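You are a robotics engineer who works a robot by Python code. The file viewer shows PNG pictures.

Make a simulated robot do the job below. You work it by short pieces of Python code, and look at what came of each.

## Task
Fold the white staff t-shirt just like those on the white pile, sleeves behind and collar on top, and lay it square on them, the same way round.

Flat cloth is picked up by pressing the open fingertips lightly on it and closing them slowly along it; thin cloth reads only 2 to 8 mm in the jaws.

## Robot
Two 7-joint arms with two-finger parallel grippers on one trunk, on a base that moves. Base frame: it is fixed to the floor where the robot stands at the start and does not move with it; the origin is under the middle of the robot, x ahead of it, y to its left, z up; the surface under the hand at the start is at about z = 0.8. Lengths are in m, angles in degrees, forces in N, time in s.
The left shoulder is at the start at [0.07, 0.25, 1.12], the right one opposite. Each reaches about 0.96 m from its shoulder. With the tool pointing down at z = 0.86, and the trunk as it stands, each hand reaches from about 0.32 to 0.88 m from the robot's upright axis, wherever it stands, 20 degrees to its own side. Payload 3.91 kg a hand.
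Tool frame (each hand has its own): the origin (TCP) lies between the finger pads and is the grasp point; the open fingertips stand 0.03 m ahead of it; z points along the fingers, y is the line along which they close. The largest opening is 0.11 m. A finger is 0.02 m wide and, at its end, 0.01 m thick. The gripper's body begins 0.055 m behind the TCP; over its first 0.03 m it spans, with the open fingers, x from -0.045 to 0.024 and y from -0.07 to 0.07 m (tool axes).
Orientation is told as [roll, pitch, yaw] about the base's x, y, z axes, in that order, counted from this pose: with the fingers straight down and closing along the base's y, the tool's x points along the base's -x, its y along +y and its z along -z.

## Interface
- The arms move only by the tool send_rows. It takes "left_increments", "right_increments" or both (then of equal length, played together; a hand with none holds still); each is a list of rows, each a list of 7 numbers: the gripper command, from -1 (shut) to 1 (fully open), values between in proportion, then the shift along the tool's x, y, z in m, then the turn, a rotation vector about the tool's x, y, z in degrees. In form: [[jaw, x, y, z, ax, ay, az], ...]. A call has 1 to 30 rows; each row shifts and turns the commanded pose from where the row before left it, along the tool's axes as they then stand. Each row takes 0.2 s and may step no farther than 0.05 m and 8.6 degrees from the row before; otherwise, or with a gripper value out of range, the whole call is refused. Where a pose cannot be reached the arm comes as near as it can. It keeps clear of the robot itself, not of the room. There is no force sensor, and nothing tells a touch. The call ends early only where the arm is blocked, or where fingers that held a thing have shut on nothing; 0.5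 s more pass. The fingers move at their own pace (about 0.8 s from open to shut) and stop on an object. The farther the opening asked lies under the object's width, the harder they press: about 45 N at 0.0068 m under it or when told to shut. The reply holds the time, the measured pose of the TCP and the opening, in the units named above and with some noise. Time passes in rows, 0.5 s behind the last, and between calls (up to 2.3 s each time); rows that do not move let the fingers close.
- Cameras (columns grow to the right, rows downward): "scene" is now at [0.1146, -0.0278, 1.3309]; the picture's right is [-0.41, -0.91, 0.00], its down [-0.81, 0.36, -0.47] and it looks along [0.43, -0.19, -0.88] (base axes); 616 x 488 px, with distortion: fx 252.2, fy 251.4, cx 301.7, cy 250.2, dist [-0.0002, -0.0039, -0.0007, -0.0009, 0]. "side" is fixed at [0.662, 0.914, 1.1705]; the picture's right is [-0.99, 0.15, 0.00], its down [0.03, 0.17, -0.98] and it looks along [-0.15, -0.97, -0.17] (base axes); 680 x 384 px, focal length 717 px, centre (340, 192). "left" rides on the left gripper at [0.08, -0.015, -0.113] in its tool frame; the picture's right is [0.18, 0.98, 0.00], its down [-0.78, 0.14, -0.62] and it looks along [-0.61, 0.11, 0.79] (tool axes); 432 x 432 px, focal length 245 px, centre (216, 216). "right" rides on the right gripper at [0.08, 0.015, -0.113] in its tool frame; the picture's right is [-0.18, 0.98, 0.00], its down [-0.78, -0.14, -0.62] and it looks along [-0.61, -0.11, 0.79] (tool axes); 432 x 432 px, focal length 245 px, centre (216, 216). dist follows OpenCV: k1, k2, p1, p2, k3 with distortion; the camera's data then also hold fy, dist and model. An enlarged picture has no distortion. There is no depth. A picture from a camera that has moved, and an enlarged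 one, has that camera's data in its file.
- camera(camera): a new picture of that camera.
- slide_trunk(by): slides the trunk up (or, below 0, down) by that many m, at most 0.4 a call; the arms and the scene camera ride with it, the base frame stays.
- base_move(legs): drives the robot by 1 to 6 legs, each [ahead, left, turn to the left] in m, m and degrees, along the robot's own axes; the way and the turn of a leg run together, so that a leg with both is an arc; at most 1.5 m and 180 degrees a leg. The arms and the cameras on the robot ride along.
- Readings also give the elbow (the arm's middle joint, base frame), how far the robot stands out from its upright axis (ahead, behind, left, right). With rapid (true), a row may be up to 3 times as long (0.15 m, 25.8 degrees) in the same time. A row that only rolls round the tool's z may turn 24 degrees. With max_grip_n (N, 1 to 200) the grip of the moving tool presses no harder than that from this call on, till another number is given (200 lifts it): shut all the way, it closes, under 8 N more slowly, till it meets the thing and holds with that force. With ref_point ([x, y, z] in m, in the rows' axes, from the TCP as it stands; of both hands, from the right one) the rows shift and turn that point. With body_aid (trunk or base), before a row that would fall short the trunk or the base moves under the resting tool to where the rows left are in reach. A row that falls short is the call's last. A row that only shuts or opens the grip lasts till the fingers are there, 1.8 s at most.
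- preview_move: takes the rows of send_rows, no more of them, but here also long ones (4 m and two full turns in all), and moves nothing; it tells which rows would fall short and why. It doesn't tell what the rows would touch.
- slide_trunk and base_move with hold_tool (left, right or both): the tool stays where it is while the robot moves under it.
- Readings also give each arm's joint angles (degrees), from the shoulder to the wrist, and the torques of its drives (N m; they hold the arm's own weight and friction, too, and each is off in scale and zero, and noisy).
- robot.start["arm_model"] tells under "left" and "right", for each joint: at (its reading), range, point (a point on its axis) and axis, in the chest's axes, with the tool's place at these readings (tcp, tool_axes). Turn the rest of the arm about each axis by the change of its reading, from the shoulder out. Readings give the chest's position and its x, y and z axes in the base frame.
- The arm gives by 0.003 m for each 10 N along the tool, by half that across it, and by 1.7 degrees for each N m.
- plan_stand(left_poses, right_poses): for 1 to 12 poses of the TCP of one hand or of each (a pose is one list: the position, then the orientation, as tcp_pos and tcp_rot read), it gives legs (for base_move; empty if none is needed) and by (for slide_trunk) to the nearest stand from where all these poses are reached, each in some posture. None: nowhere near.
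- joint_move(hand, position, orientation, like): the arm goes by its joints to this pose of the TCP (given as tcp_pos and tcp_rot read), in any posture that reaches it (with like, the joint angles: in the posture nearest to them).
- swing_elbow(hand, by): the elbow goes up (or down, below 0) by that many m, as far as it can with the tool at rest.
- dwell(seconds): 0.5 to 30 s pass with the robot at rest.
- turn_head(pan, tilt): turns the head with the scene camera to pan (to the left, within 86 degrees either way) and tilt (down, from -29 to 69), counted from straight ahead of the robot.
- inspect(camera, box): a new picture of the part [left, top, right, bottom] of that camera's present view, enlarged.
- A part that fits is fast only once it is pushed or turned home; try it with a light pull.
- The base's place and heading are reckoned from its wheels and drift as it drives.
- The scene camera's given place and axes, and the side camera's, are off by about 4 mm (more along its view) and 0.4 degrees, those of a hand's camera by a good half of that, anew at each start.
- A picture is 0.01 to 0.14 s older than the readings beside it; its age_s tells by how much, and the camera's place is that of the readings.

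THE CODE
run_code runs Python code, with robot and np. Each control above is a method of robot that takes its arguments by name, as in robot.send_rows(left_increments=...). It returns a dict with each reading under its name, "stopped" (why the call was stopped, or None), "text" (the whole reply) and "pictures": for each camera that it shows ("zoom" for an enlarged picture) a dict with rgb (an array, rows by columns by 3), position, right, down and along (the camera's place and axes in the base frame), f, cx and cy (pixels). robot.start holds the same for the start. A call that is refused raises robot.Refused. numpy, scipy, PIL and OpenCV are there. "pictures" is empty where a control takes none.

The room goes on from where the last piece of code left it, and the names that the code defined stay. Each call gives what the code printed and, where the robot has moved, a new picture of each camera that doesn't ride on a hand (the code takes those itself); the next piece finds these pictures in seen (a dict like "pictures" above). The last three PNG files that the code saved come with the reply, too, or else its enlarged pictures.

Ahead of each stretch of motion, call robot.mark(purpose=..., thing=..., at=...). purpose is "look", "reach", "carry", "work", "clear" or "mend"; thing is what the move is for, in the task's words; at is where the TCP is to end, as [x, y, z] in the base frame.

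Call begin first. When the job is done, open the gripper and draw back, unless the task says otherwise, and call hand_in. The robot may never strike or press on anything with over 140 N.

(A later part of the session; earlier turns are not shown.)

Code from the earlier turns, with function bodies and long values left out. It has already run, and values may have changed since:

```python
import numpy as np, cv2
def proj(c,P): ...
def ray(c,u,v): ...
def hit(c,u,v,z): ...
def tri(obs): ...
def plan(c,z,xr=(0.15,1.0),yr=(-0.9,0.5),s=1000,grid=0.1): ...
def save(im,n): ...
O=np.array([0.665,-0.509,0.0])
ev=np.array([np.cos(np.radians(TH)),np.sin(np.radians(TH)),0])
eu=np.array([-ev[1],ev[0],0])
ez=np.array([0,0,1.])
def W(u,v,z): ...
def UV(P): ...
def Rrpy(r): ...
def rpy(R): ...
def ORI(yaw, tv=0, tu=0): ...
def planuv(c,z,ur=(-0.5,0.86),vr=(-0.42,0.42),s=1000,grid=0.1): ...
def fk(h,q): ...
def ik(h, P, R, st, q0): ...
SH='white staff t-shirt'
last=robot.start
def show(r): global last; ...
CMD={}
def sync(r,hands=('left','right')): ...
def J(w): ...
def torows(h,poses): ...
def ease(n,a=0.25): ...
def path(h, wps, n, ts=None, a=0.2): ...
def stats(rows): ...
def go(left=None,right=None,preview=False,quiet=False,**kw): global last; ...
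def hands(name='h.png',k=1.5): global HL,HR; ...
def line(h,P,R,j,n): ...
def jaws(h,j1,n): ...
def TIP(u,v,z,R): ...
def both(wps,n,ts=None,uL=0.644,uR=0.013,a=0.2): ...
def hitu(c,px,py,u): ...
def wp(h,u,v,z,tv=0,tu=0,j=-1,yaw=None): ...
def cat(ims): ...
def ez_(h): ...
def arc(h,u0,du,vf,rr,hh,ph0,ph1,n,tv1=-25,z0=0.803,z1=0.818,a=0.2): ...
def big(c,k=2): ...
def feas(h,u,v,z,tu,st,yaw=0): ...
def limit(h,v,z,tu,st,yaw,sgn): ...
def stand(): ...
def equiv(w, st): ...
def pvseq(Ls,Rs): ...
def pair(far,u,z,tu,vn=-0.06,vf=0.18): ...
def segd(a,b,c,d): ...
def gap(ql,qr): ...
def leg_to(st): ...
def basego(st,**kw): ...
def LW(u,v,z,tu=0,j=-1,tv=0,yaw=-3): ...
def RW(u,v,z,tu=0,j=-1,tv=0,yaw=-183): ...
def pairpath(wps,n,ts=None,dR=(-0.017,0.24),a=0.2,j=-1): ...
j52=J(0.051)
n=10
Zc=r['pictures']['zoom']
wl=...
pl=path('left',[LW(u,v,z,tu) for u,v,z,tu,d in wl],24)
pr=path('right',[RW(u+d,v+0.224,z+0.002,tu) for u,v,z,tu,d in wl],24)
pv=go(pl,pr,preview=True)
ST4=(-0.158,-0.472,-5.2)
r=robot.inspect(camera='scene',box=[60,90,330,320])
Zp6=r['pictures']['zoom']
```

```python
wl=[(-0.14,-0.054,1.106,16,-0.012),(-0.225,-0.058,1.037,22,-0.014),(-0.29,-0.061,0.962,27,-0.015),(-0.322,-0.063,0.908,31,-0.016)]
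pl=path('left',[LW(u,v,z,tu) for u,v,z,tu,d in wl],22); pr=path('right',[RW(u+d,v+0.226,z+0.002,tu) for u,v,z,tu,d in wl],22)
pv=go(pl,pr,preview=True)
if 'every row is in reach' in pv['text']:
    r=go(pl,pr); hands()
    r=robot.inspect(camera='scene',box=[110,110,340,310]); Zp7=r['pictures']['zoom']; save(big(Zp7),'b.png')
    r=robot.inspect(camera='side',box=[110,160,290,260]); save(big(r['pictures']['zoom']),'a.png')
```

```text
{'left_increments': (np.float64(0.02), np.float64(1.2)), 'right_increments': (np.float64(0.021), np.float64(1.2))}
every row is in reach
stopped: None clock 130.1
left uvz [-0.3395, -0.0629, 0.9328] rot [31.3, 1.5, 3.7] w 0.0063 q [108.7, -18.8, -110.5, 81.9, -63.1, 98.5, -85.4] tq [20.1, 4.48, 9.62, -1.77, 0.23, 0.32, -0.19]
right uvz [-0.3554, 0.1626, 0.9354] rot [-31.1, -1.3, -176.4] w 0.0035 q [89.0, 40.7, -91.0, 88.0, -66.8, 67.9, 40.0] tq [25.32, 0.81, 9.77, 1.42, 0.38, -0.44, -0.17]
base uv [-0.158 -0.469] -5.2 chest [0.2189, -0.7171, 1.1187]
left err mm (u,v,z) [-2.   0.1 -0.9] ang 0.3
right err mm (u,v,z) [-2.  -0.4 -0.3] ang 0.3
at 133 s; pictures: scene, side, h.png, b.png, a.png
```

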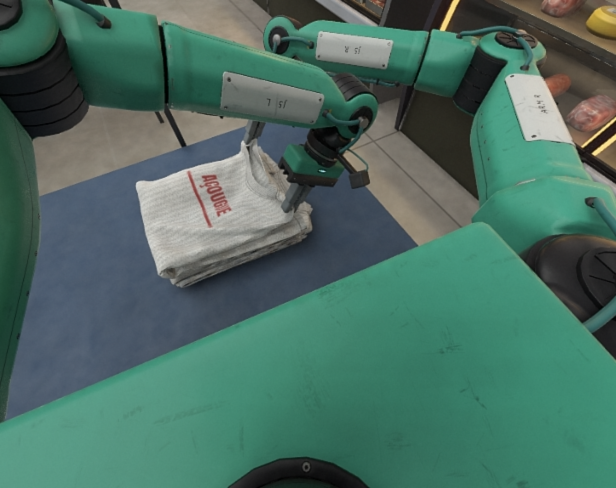

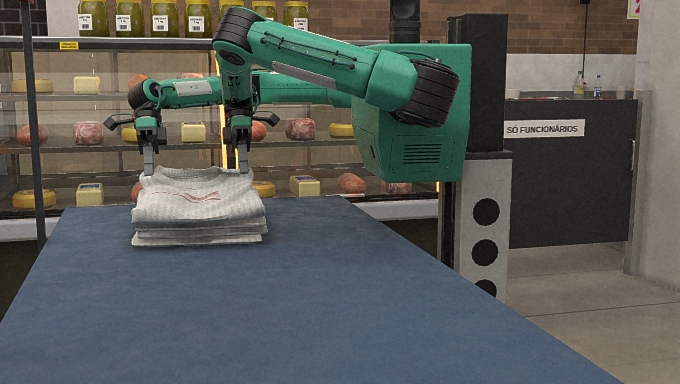

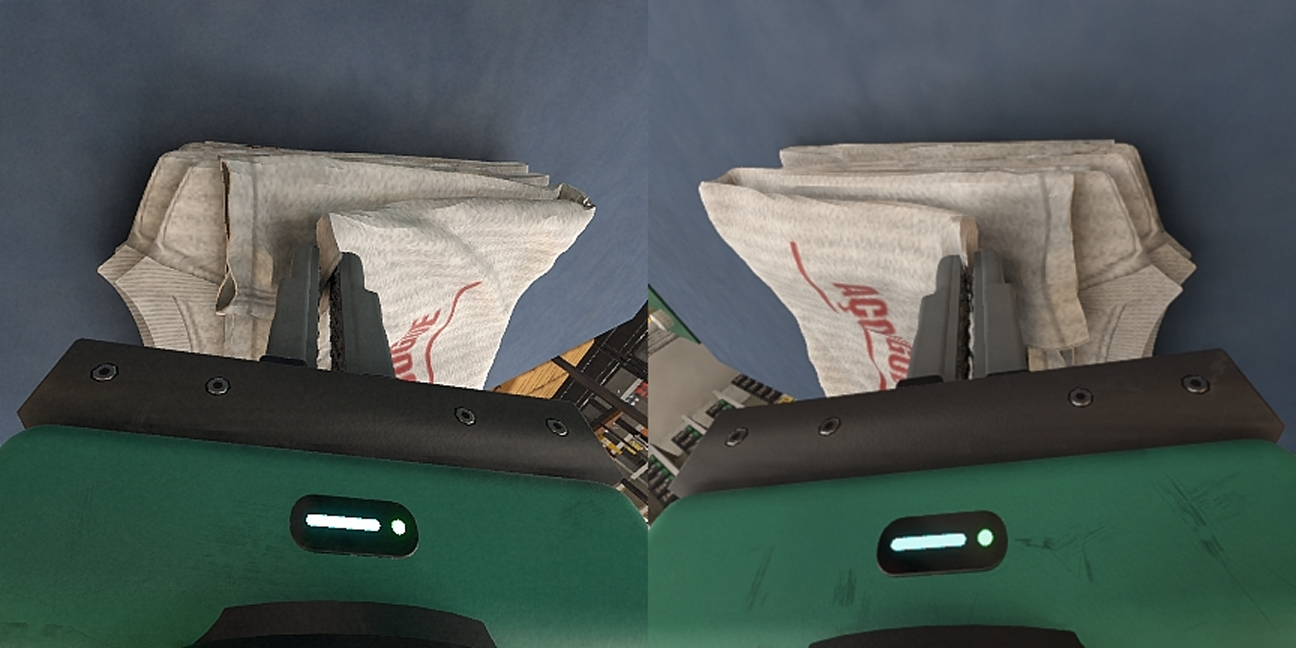

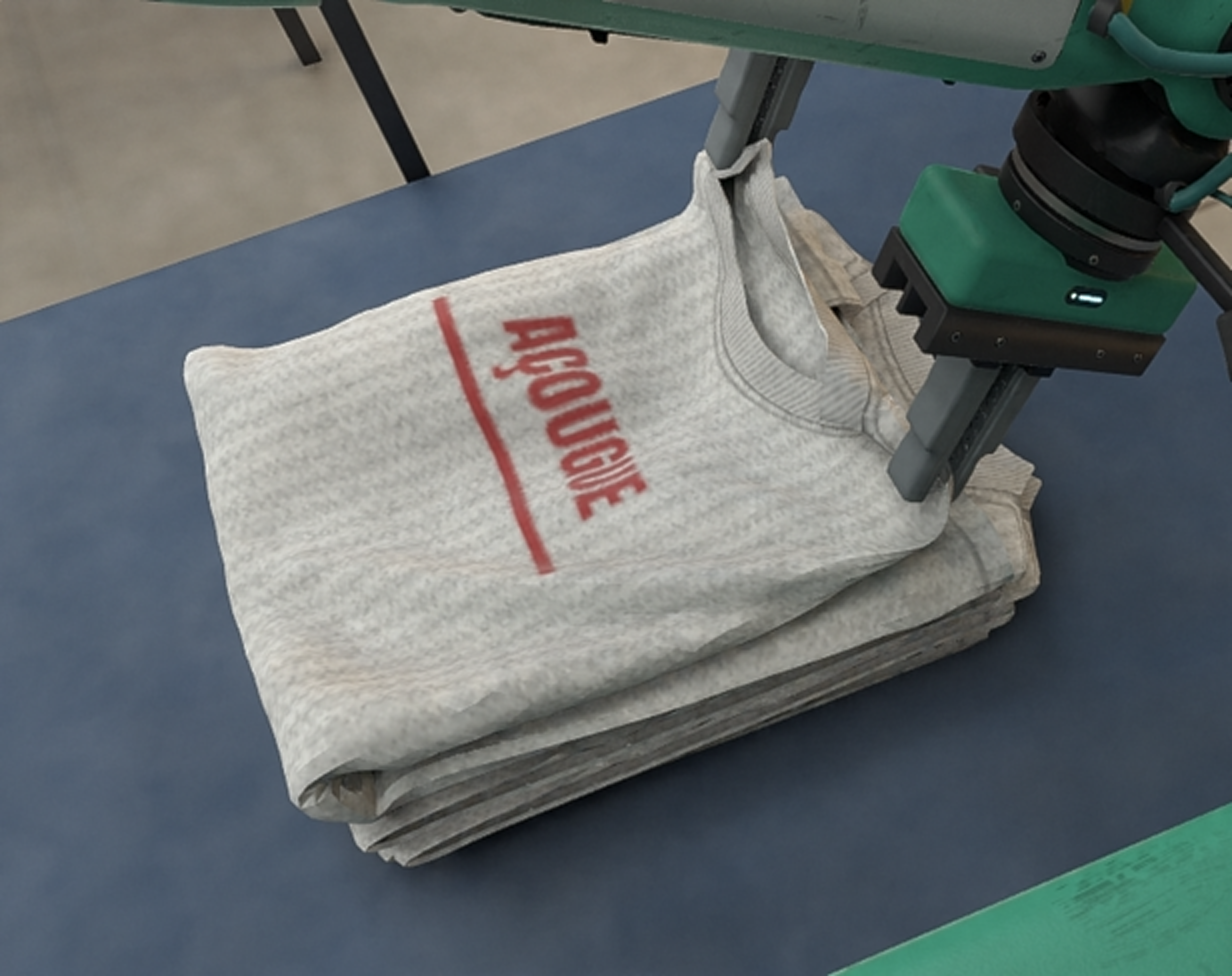

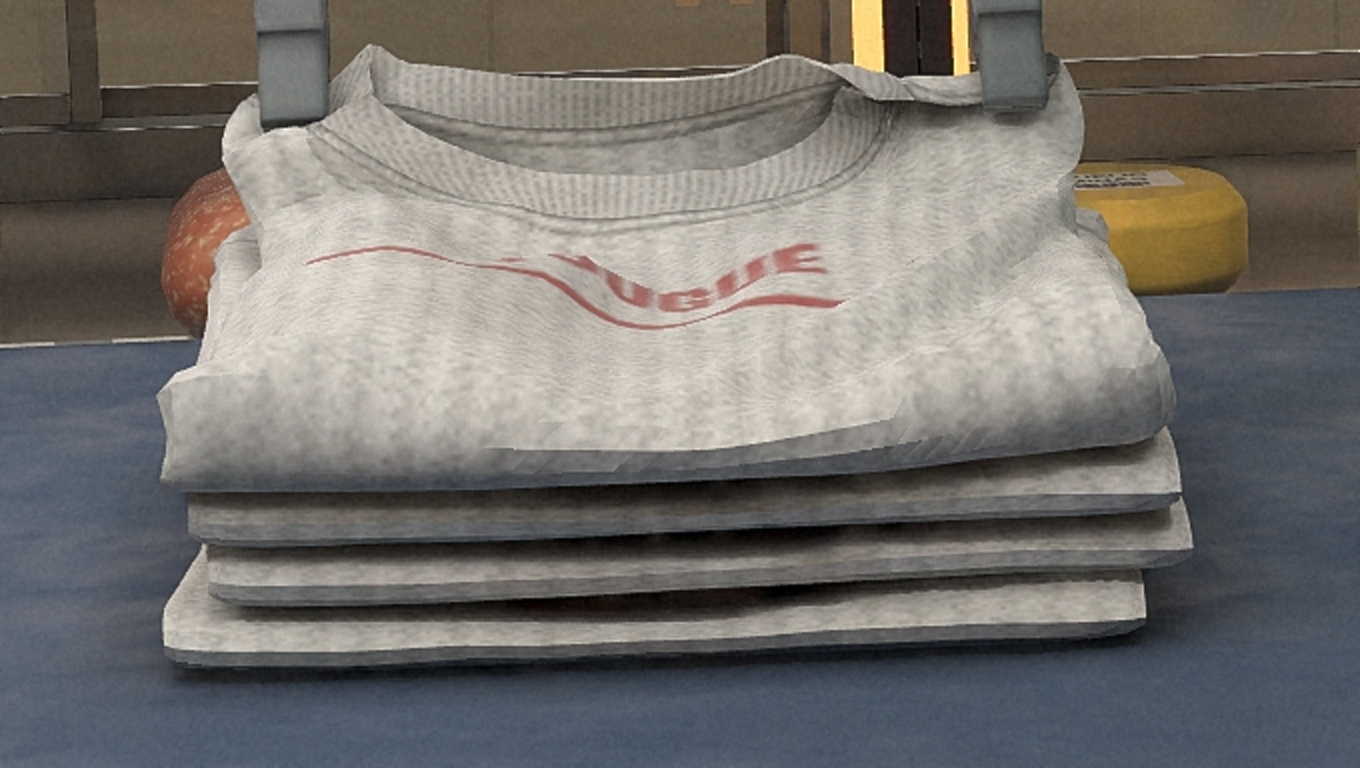

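```python
Zs7=r['pictures']['zoom']
for k,(a,b) in {'fold near':((292,800),(1170,400)),'fold far':((187,362),(158,392)),'line far':((440,298),(308,262)),'line near':((546,573),(838,303)),'collar tip far':((767,142),(373,45)),'neck near':((862,432),(897,108)),'pile fold near':((354,848),(1181,495))}.items():
    P,e=tri([(Zp7,a[0]/2,a[1]/2),(Zs7,b[0]/2,b[1]/2)]); print(k,UV(P),e)
save(planuv(Zp7,0.875,ur=(-0.44,0.02),vr=(-0.14,0.26),s=2500,grid=0.05),'a.png')
```

```text
fold near [-0.043 -0.065  0.874] [0.0084, 0.0084]
fold far [-0.059  0.196  0.881] [0.0012, 0.0012]
line far [-0.179  0.157  0.895] [0.0009, 0.0009]
line near [-0.17   0.003  0.875] [0.0039, 0.0039]
collar tip far [-0.348  0.135  0.935] [0.0004, 0.0004]
neck near [-0.316 -0.028  0.913] [0.0003, 0.0003]
pile fold near [-0.05  -0.073  0.842] [0.0035, 0.0035]
at 133 s; pictures: a.png
```

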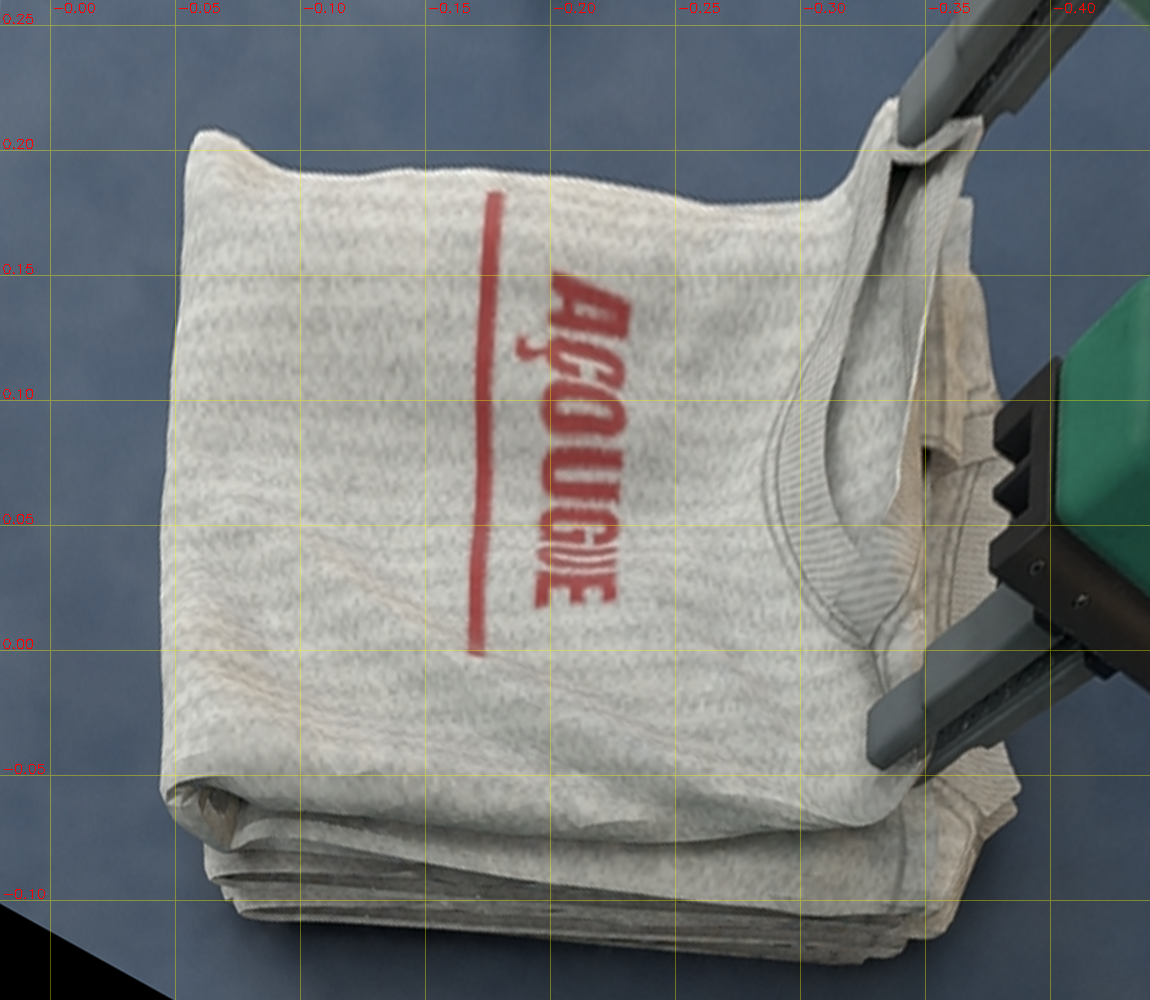

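```python
j24=J(0.025)
seq=[(-0.326,-0.064,0.901,31,-1),(-0.332,-0.066,0.890,31,-1),(-0.335,-0.067,0.882,31,-1)]
seq2=[(-0.336,-0.067,0.882,31,j24),(-0.339,-0.067,0.883,30,j24),(-0.345,-0.067,0.883,28,j24),(-0.355,-0.068,0.882,25,j24),(-0.367,-0.068,0.880,21,j24),(-0.380,-0.069,0.879,16,j24),(-0.393,-0.069,0.879,11,j24),(-0.403,-0.070,0.885,7,j24),(-0.407,-0.070,0.905,4,j24),(-0.407,-0.070,0.935,2,j24),(-0.404,-0.070,0.955,0,j24),(-0.402,-0.070,0.962,0,j24)]
mk=lambda s:([LW(u,v,z,tu,j) for u,v,z,tu,j in s],[RW(u-0.015,0.163+(-0.063-v)*0.3,z+0.002,tu,j) for u,v,z,tu,j in s])
pl,pr=mk(seq); pl2,pr2=mk(seq2)
pv=go(pl+pl2,pr+pr2,preview=True)
if 'every row is in reach' in pv['text']:
    r=go(pl,pr,quiet=True)
    robot.mark(purpose='clear',thing=SH,at=pl2[-1][0].tolist())
    r=go(pl2,pr2); hands()
    r=robot.inspect(camera='scene',box=[110,110,340,310]); Zp8=r['pictures']['zoom']; save(big(Zp8),'b.png')
    r=robot.inspect(camera='side',box=[110,160,290,260]); Zs8=r['pictures']['zoom']; save(big(Zs8),'a.png')
```

```text
{'left_increments': (np.float64(0.03), np.float64(5.0)), 'right_increments': (np.float64(0.03), np.float64(5.0))}
every row is in reach
left err mm (u,v,z) [-1.5  0.8 -0.5] ang 0.3
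right err mm (u,v,z) [-2.1 -0.7 -0.4] ang 0.3
stopped: None clock 139.6
left uvz [-0.4045, -0.0704, 0.9922] rot [0.2, -0.2, 3.1] w 0.0245 q [111.1, -11.2, -99.4, 88.8, -69.0, 77.8, -81.9] tq [20.31, 4.72, 11.37, -2.0, 0.02, -0.24, -0.32]
right uvz [-0.4201, 0.1643, 0.9934] rot [-0.1, 0.3, -177.0] w 0.0245 q [103.5, 36.6, -100.5, 87.2, -79.4, 87.9, 47.5] tq [25.6, -2.23, 9.8, -0.14, 0.24, 0.11, -0.08]
base uv [-0.158 -0.469] -5.2 chest [0.2192, -0.7171, 1.1194]
left err mm (u,v,z) [-2.5 -0.4  0.2] ang 0.3
right err mm (u,v,z) [-3.1 -0.8 -0.6] ang 0.4
at 140 s; pictures: scene, side, h.png, b.png, a.png
```

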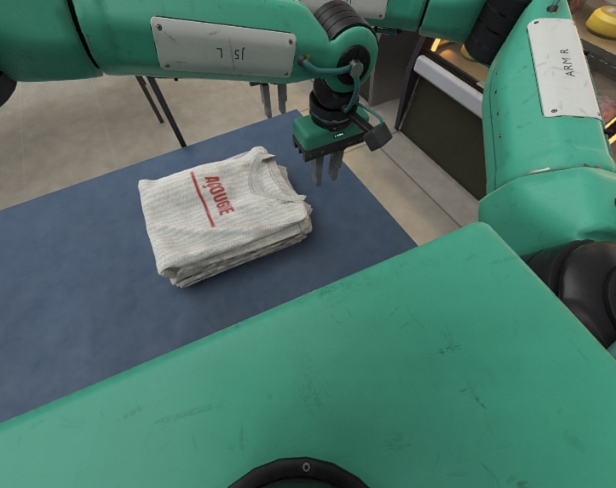

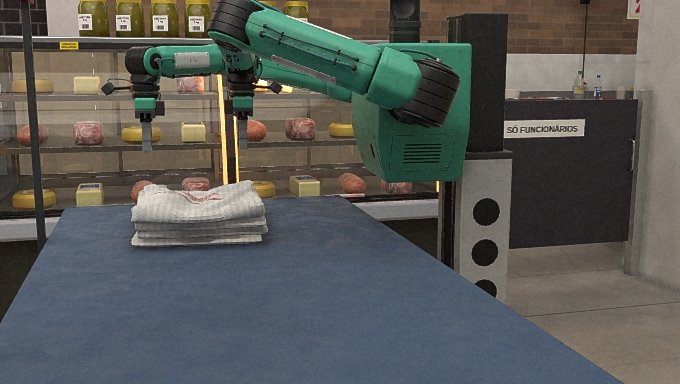

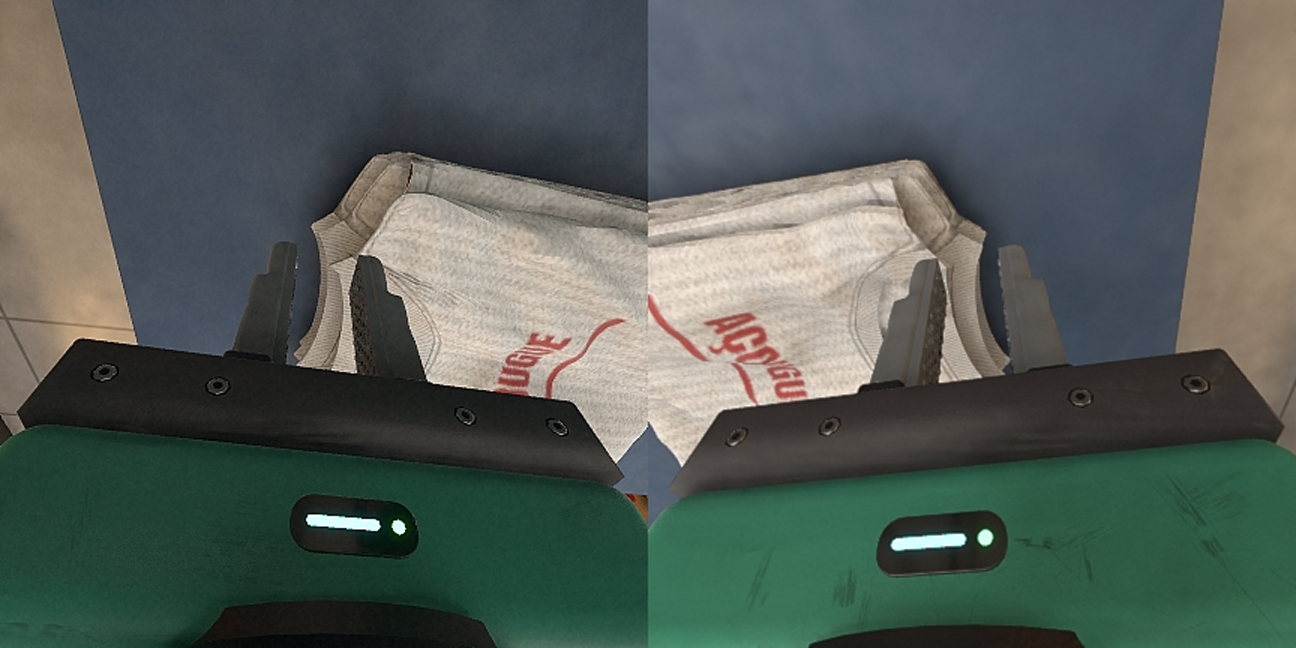

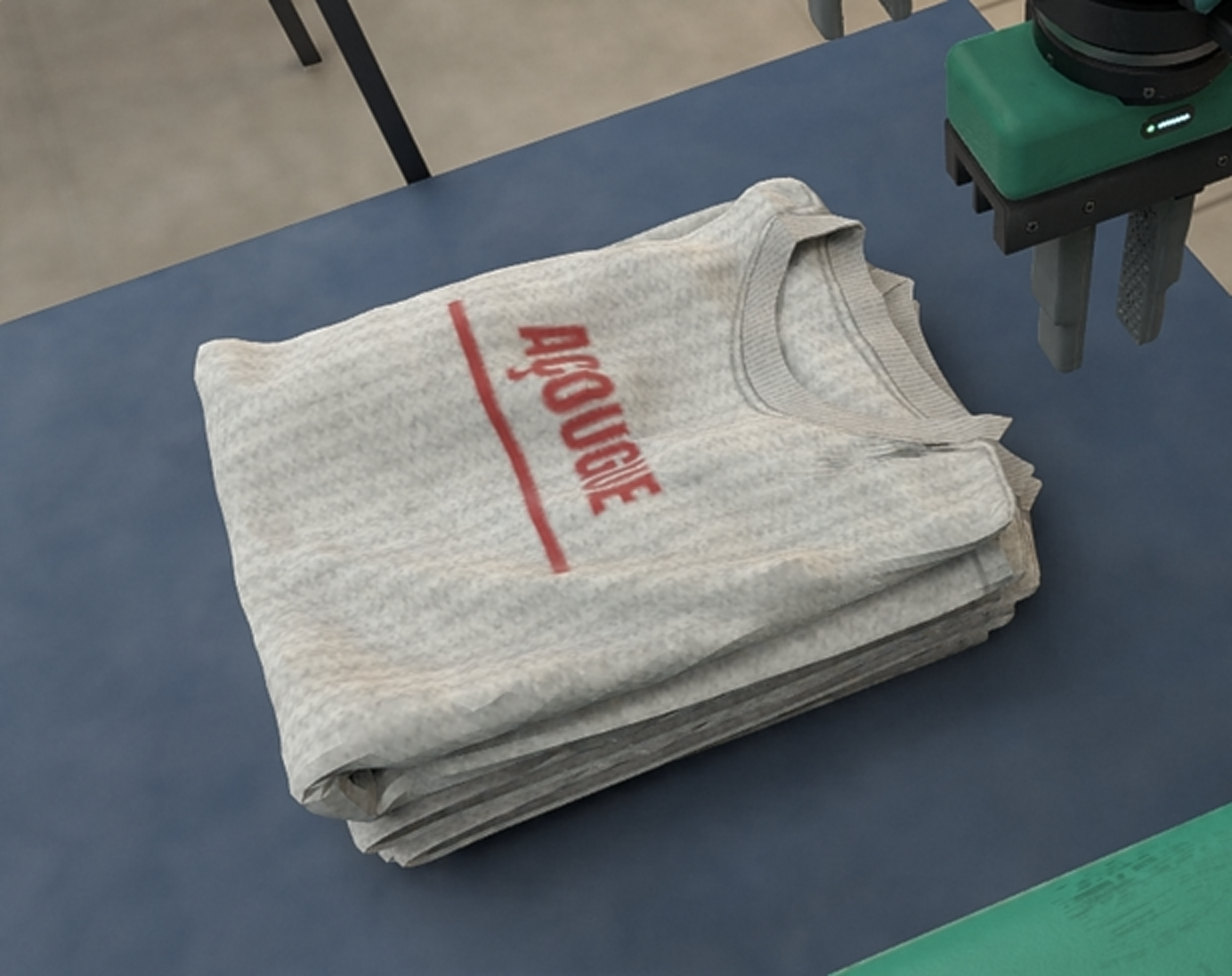

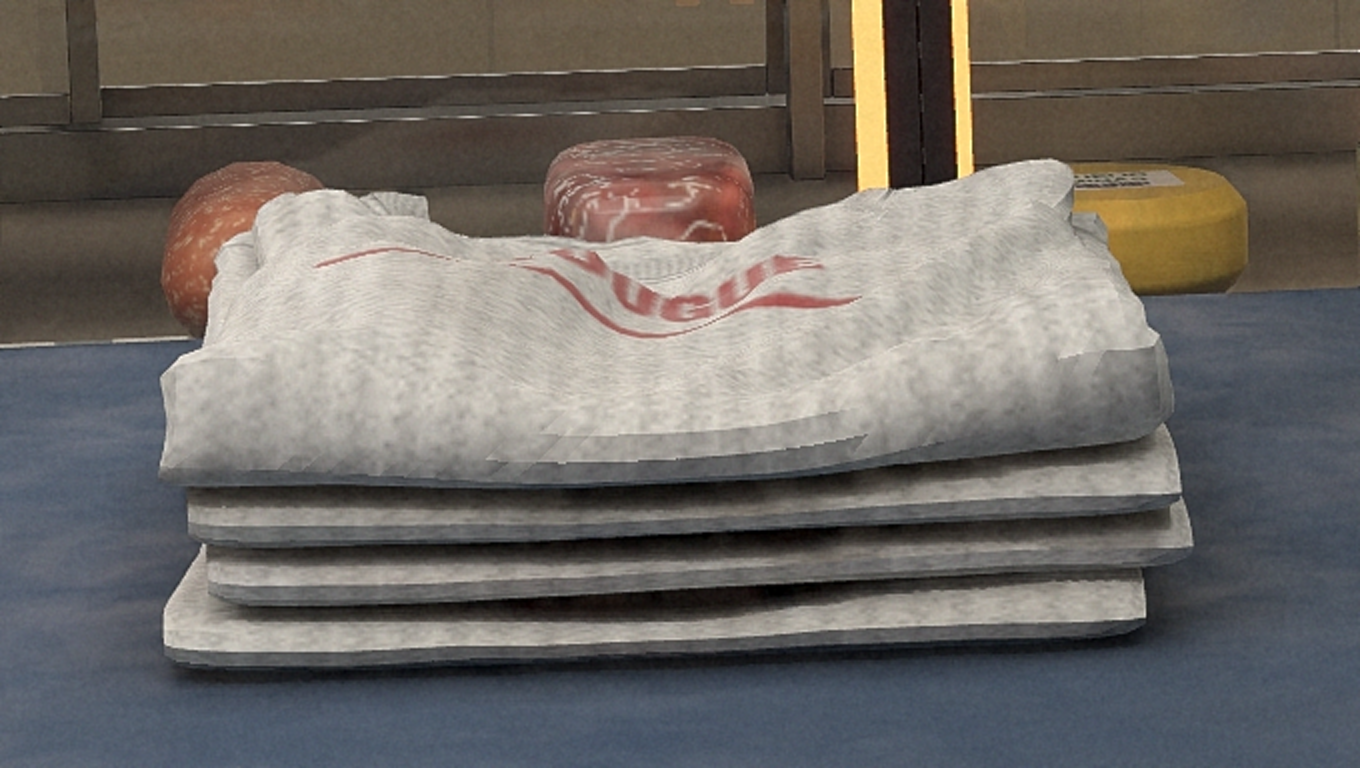

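```python
for k,(a,b) in {'fold near':((292,795),(1160,345)),'fold far':((197,352),(162,378)),'line far':((455,302),(316,266)),'line near':((561,572),(861,298)),'shoulder far':((780,180),(300,192)),'shoulder near':((1008,520),(1072,170)),'collar tip far':((862,224),(427,198))}.items():
    P,e=tri([(Zp8,a[0]/2,a[1]/2),(Zs8,b[0]/2,b[1]/2)]); print(k,UV(P),e)
def rect(c,z,ur=(-0.43,-0.02),vr=(-0.12,0.23),s=1000):
    vs=np.linspace(vr[1],vr[0],int((vr[1]-vr[0])*s)); us=np.linspace(ur[1],ur[0],int((ur[1]-ur[0])*s))
    V,U=np.meshgrid(vs,us,indexing='ij'); P=O+U[...,None]*eu+V[...,None]*ev+z*ez
    uv,dz=proj(c,P); return cv2.remap(np.ascontiguousarray(c['rgb']),uv[...,0].astype('f4')-0.5,uv[...,1].astype('f4')-0.5,cv2.INTER_LINEAR)
a=planuv(Zp8,0.878,ur=(-0.44,0.02),vr=(-0.14,0.26),s=2500,grid=0.05)
pile=np.array([(-0.05,-0.078),(-0.05,0.03),(-0.062,0.17),(-0.08,0.195),(-0.35,0.187),(-0.378,0.178),(-0.383,0.13),(-0.40,0.102),(-0.383,0.03),(-0.395,-0.04),(-0.377,-0.055),(-0.362,-0.093)])
cv2.polylines(a,[np.int32(np.c_[(0.02-pile[:,0])*2500,(0.26-pile[:,1])*2500])],True,(0,255,0),2); save(a,'a.png')
save(cat([planuv(HL,0.878,ur=(-0.44,-0.1),vr=(-0.14,0.26),s=1900,grid=0.05),planuv(HR,0.878,ur=(-0.44,-0.1),vr=(-0.14,0.26),s=1900,grid=0.05)]),'b.png')
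```

```text
fold near [-0.048 -0.066  0.886] [0.0047, 0.0047]
fold far [-0.066  0.195  0.885] [0.0002, 0.0002]
line far [-0.185  0.155  0.893] [0.0008, 0.0008]
line near [-0.176 -0.002  0.876] [0.0018, 0.0018]
shoulder far [-0.36   0.161  0.888] [0.0024, 0.0024]
shoulder near [-0.357 -0.086  0.886] [0.0034, 0.0034]
collar tip far [-0.387  0.12   0.88 ] [0.0018, 0.0018]
at 140 s; pictures: a.png, b.png
```

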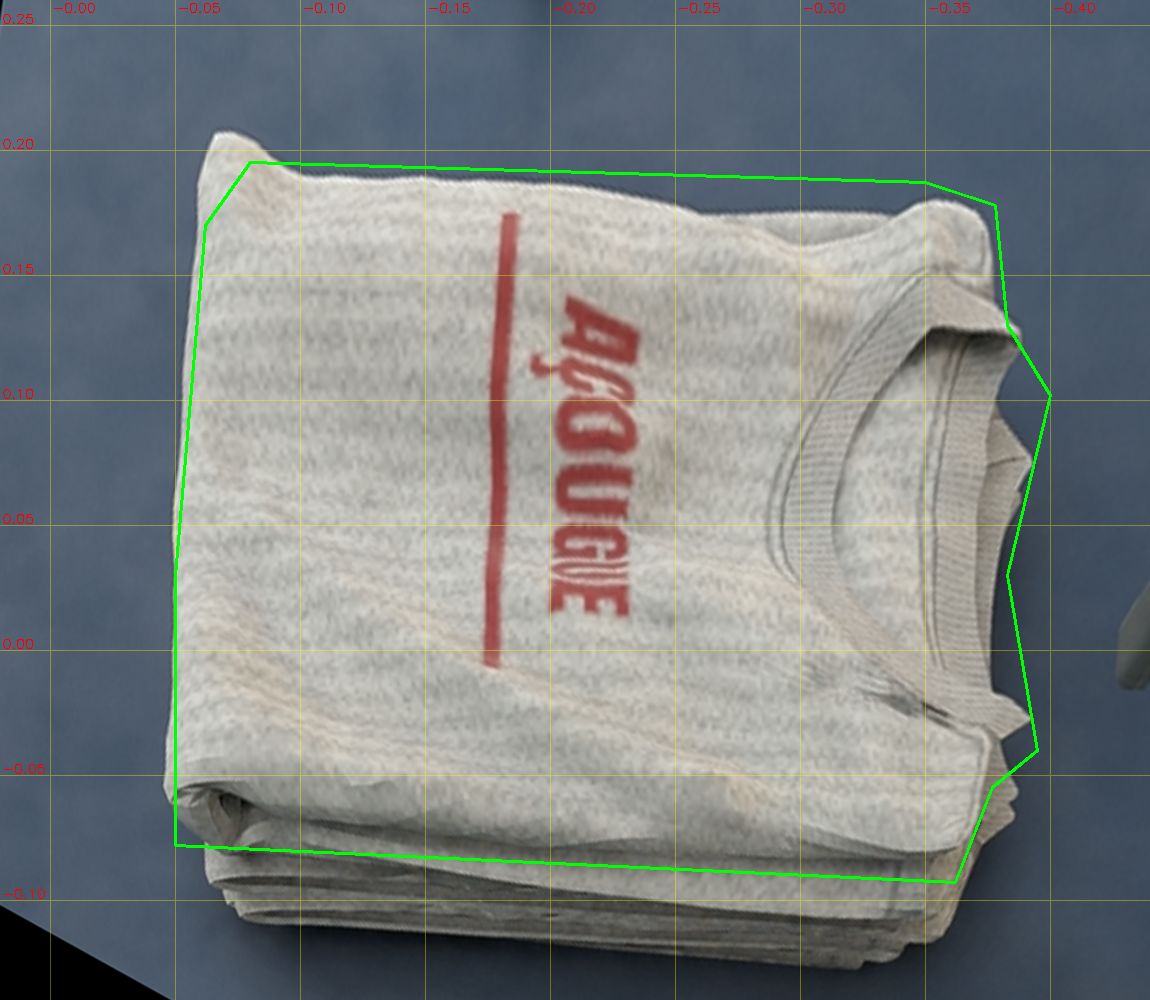

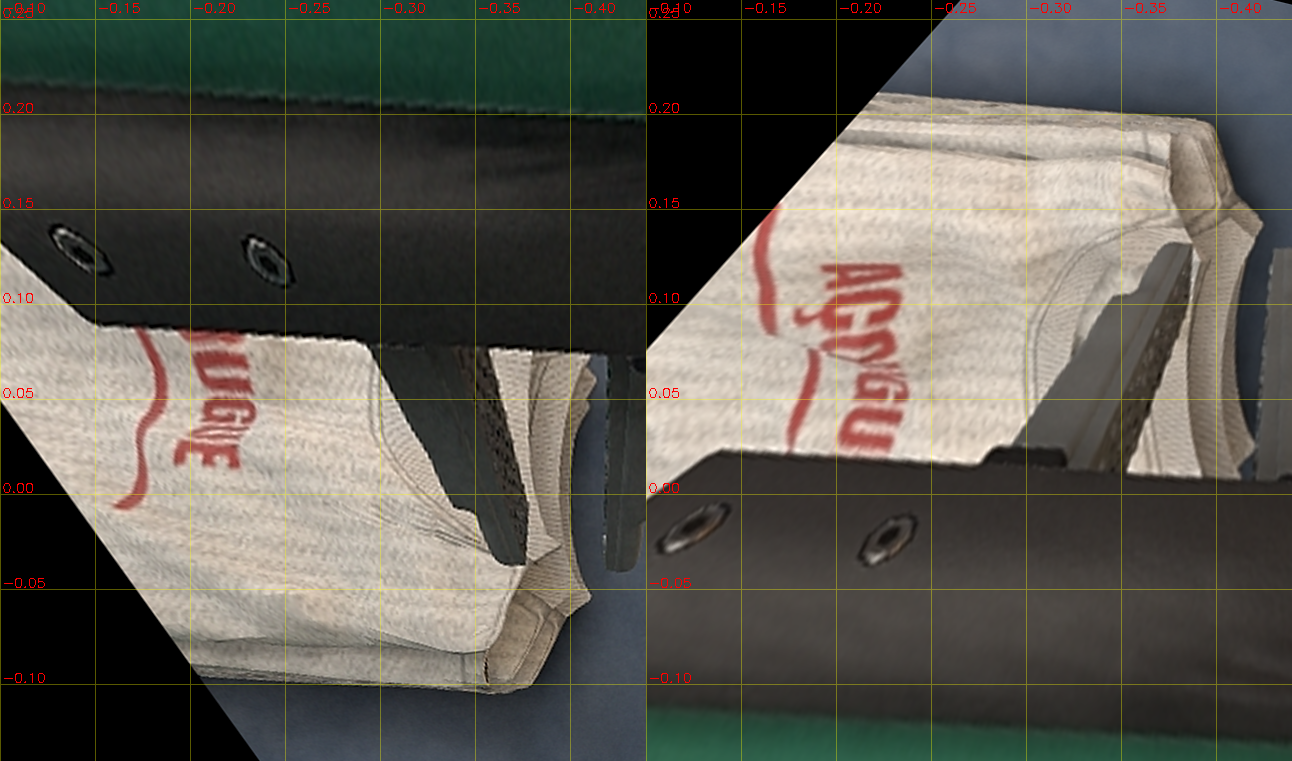

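```python
pl=path('left',[LW(-0.33,-0.085,1.01,0,0.2),LW(0.04,-0.07,1.04,0,1)],14,ts=[0.22,1])
pr=path('right',[RW(-0.45,0.15,1.0,0,0.2),RW(-0.53,0.02,1.04,0,1)],14,ts=[0.35,1])
pv=go(pl,pr,preview=True)
if 'every row is in reach' in pv['text']:
    robot.mark(purpose='clear',thing=SH,at=pl[-1][0].tolist())
    r=go(pl,pr)
    r=robot.inspect(camera='scene',box=[110,110,340,310]); Zp9=r['pictures']['zoom']; save(big(Zp9),'b.png')
    r=robot.inspect(camera='side',box=[110,160,290,260]); Zs9=r['pictures']['zoom']; save(big(Zs9),'a.png')
```

```text
{'left_increments': (np.float64(0.047), np.float64(0.0)), 'right_increments': (np.float64(0.026), np.float64(0.0))}
every row is in reach
stopped: None clock 143.3
left uvz [0.0385, -0.0698, 1.0703] rot [0.2, -0.1, 3.1] w 0.1085 q [120.5, 58.7, -96.3, 134.0, -65.3, 93.5, -102.8] tq [13.82, -6.32, 8.92, -2.92, -0.08, -0.21, -0.3]
right uvz [-0.5327, 0.0187, 1.069] rot [-0.2, 0.1, -177.0] w 0.1085 q [113.4, 61.7, -97.3, 109.9, -75.0, 98.4, 46.7] tq [17.96, -4.74, 8.78, -0.61, 0.2, 0.17, -0.17]
base uv [-0.158 -0.469] -5.2 chest [0.2175, -0.7154, 1.1194]
left err mm (u,v,z) [-1.5  0.2  0.3] ang 0.2
right err mm (u,v,z) [-2.7 -1.3 -1. ] ang 0.3
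at 143 s; pictures: scene, side, b.png, a.png
```

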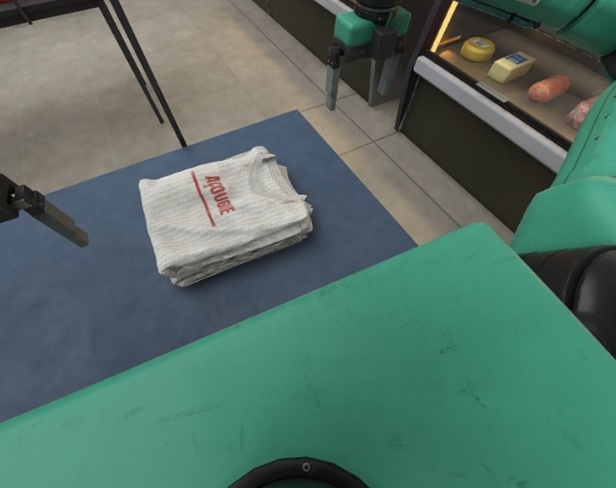

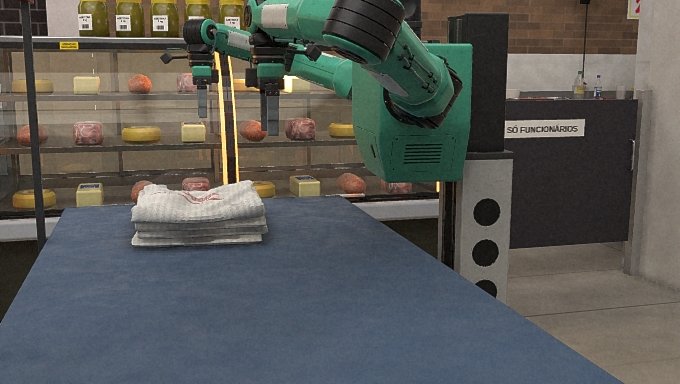

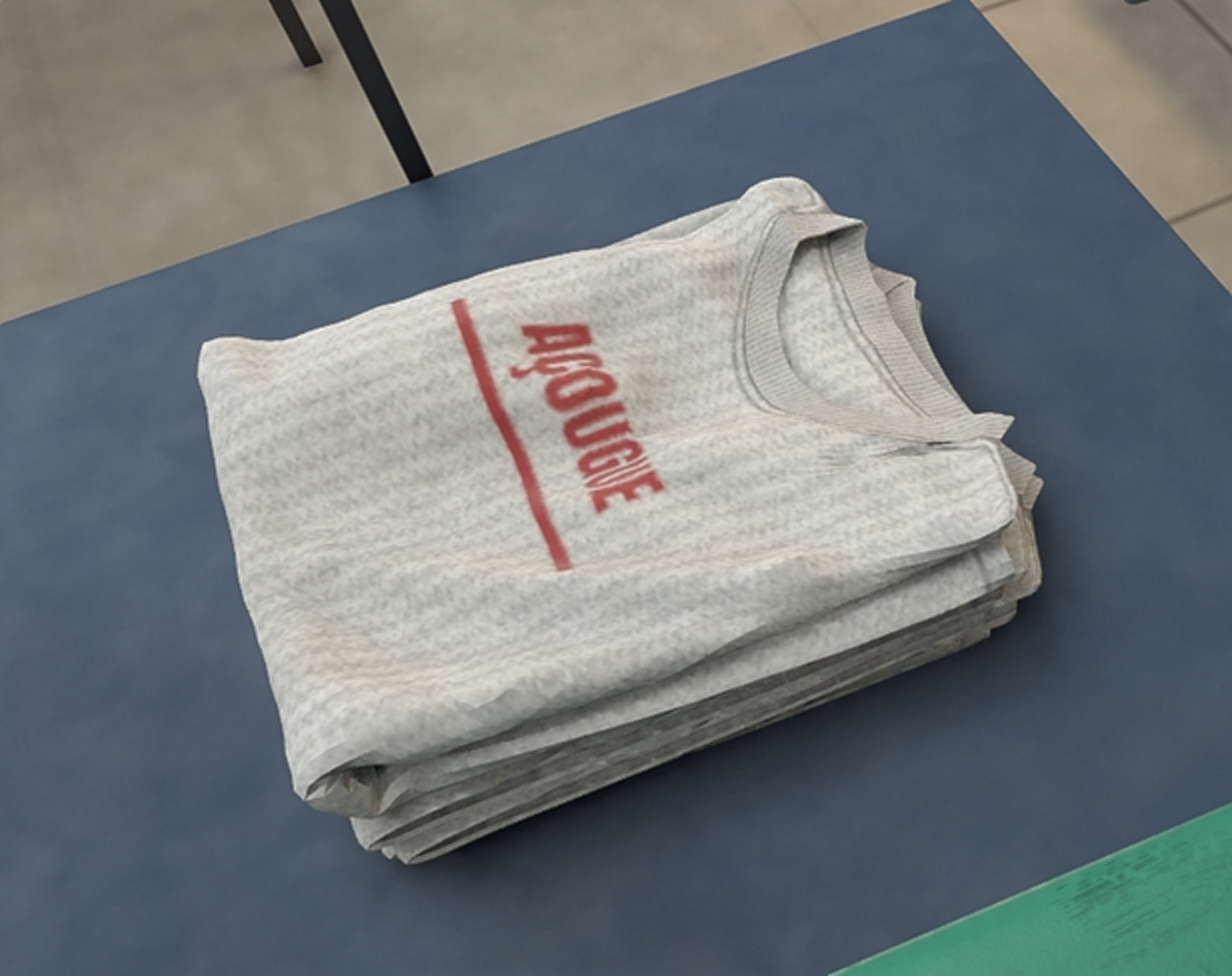

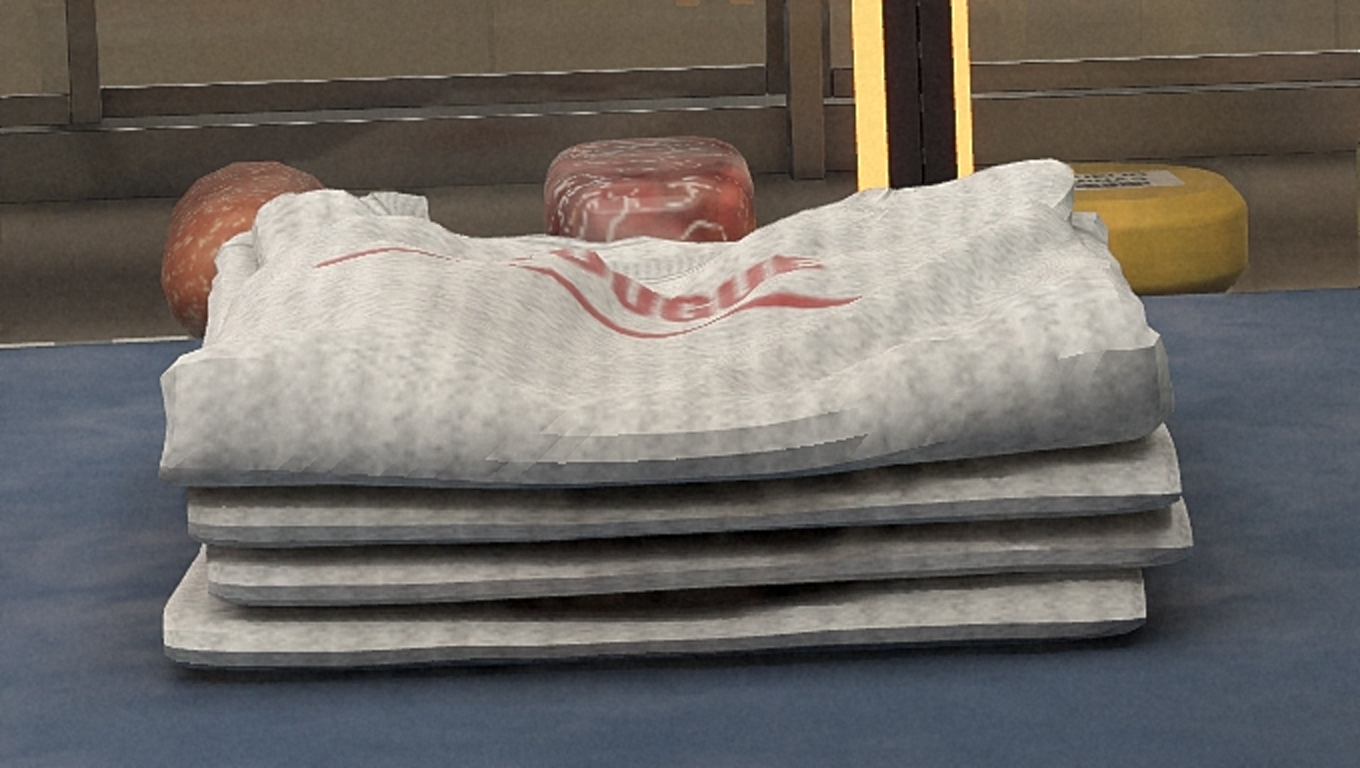

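Request:
hand_in()

```text
Handed in.
```

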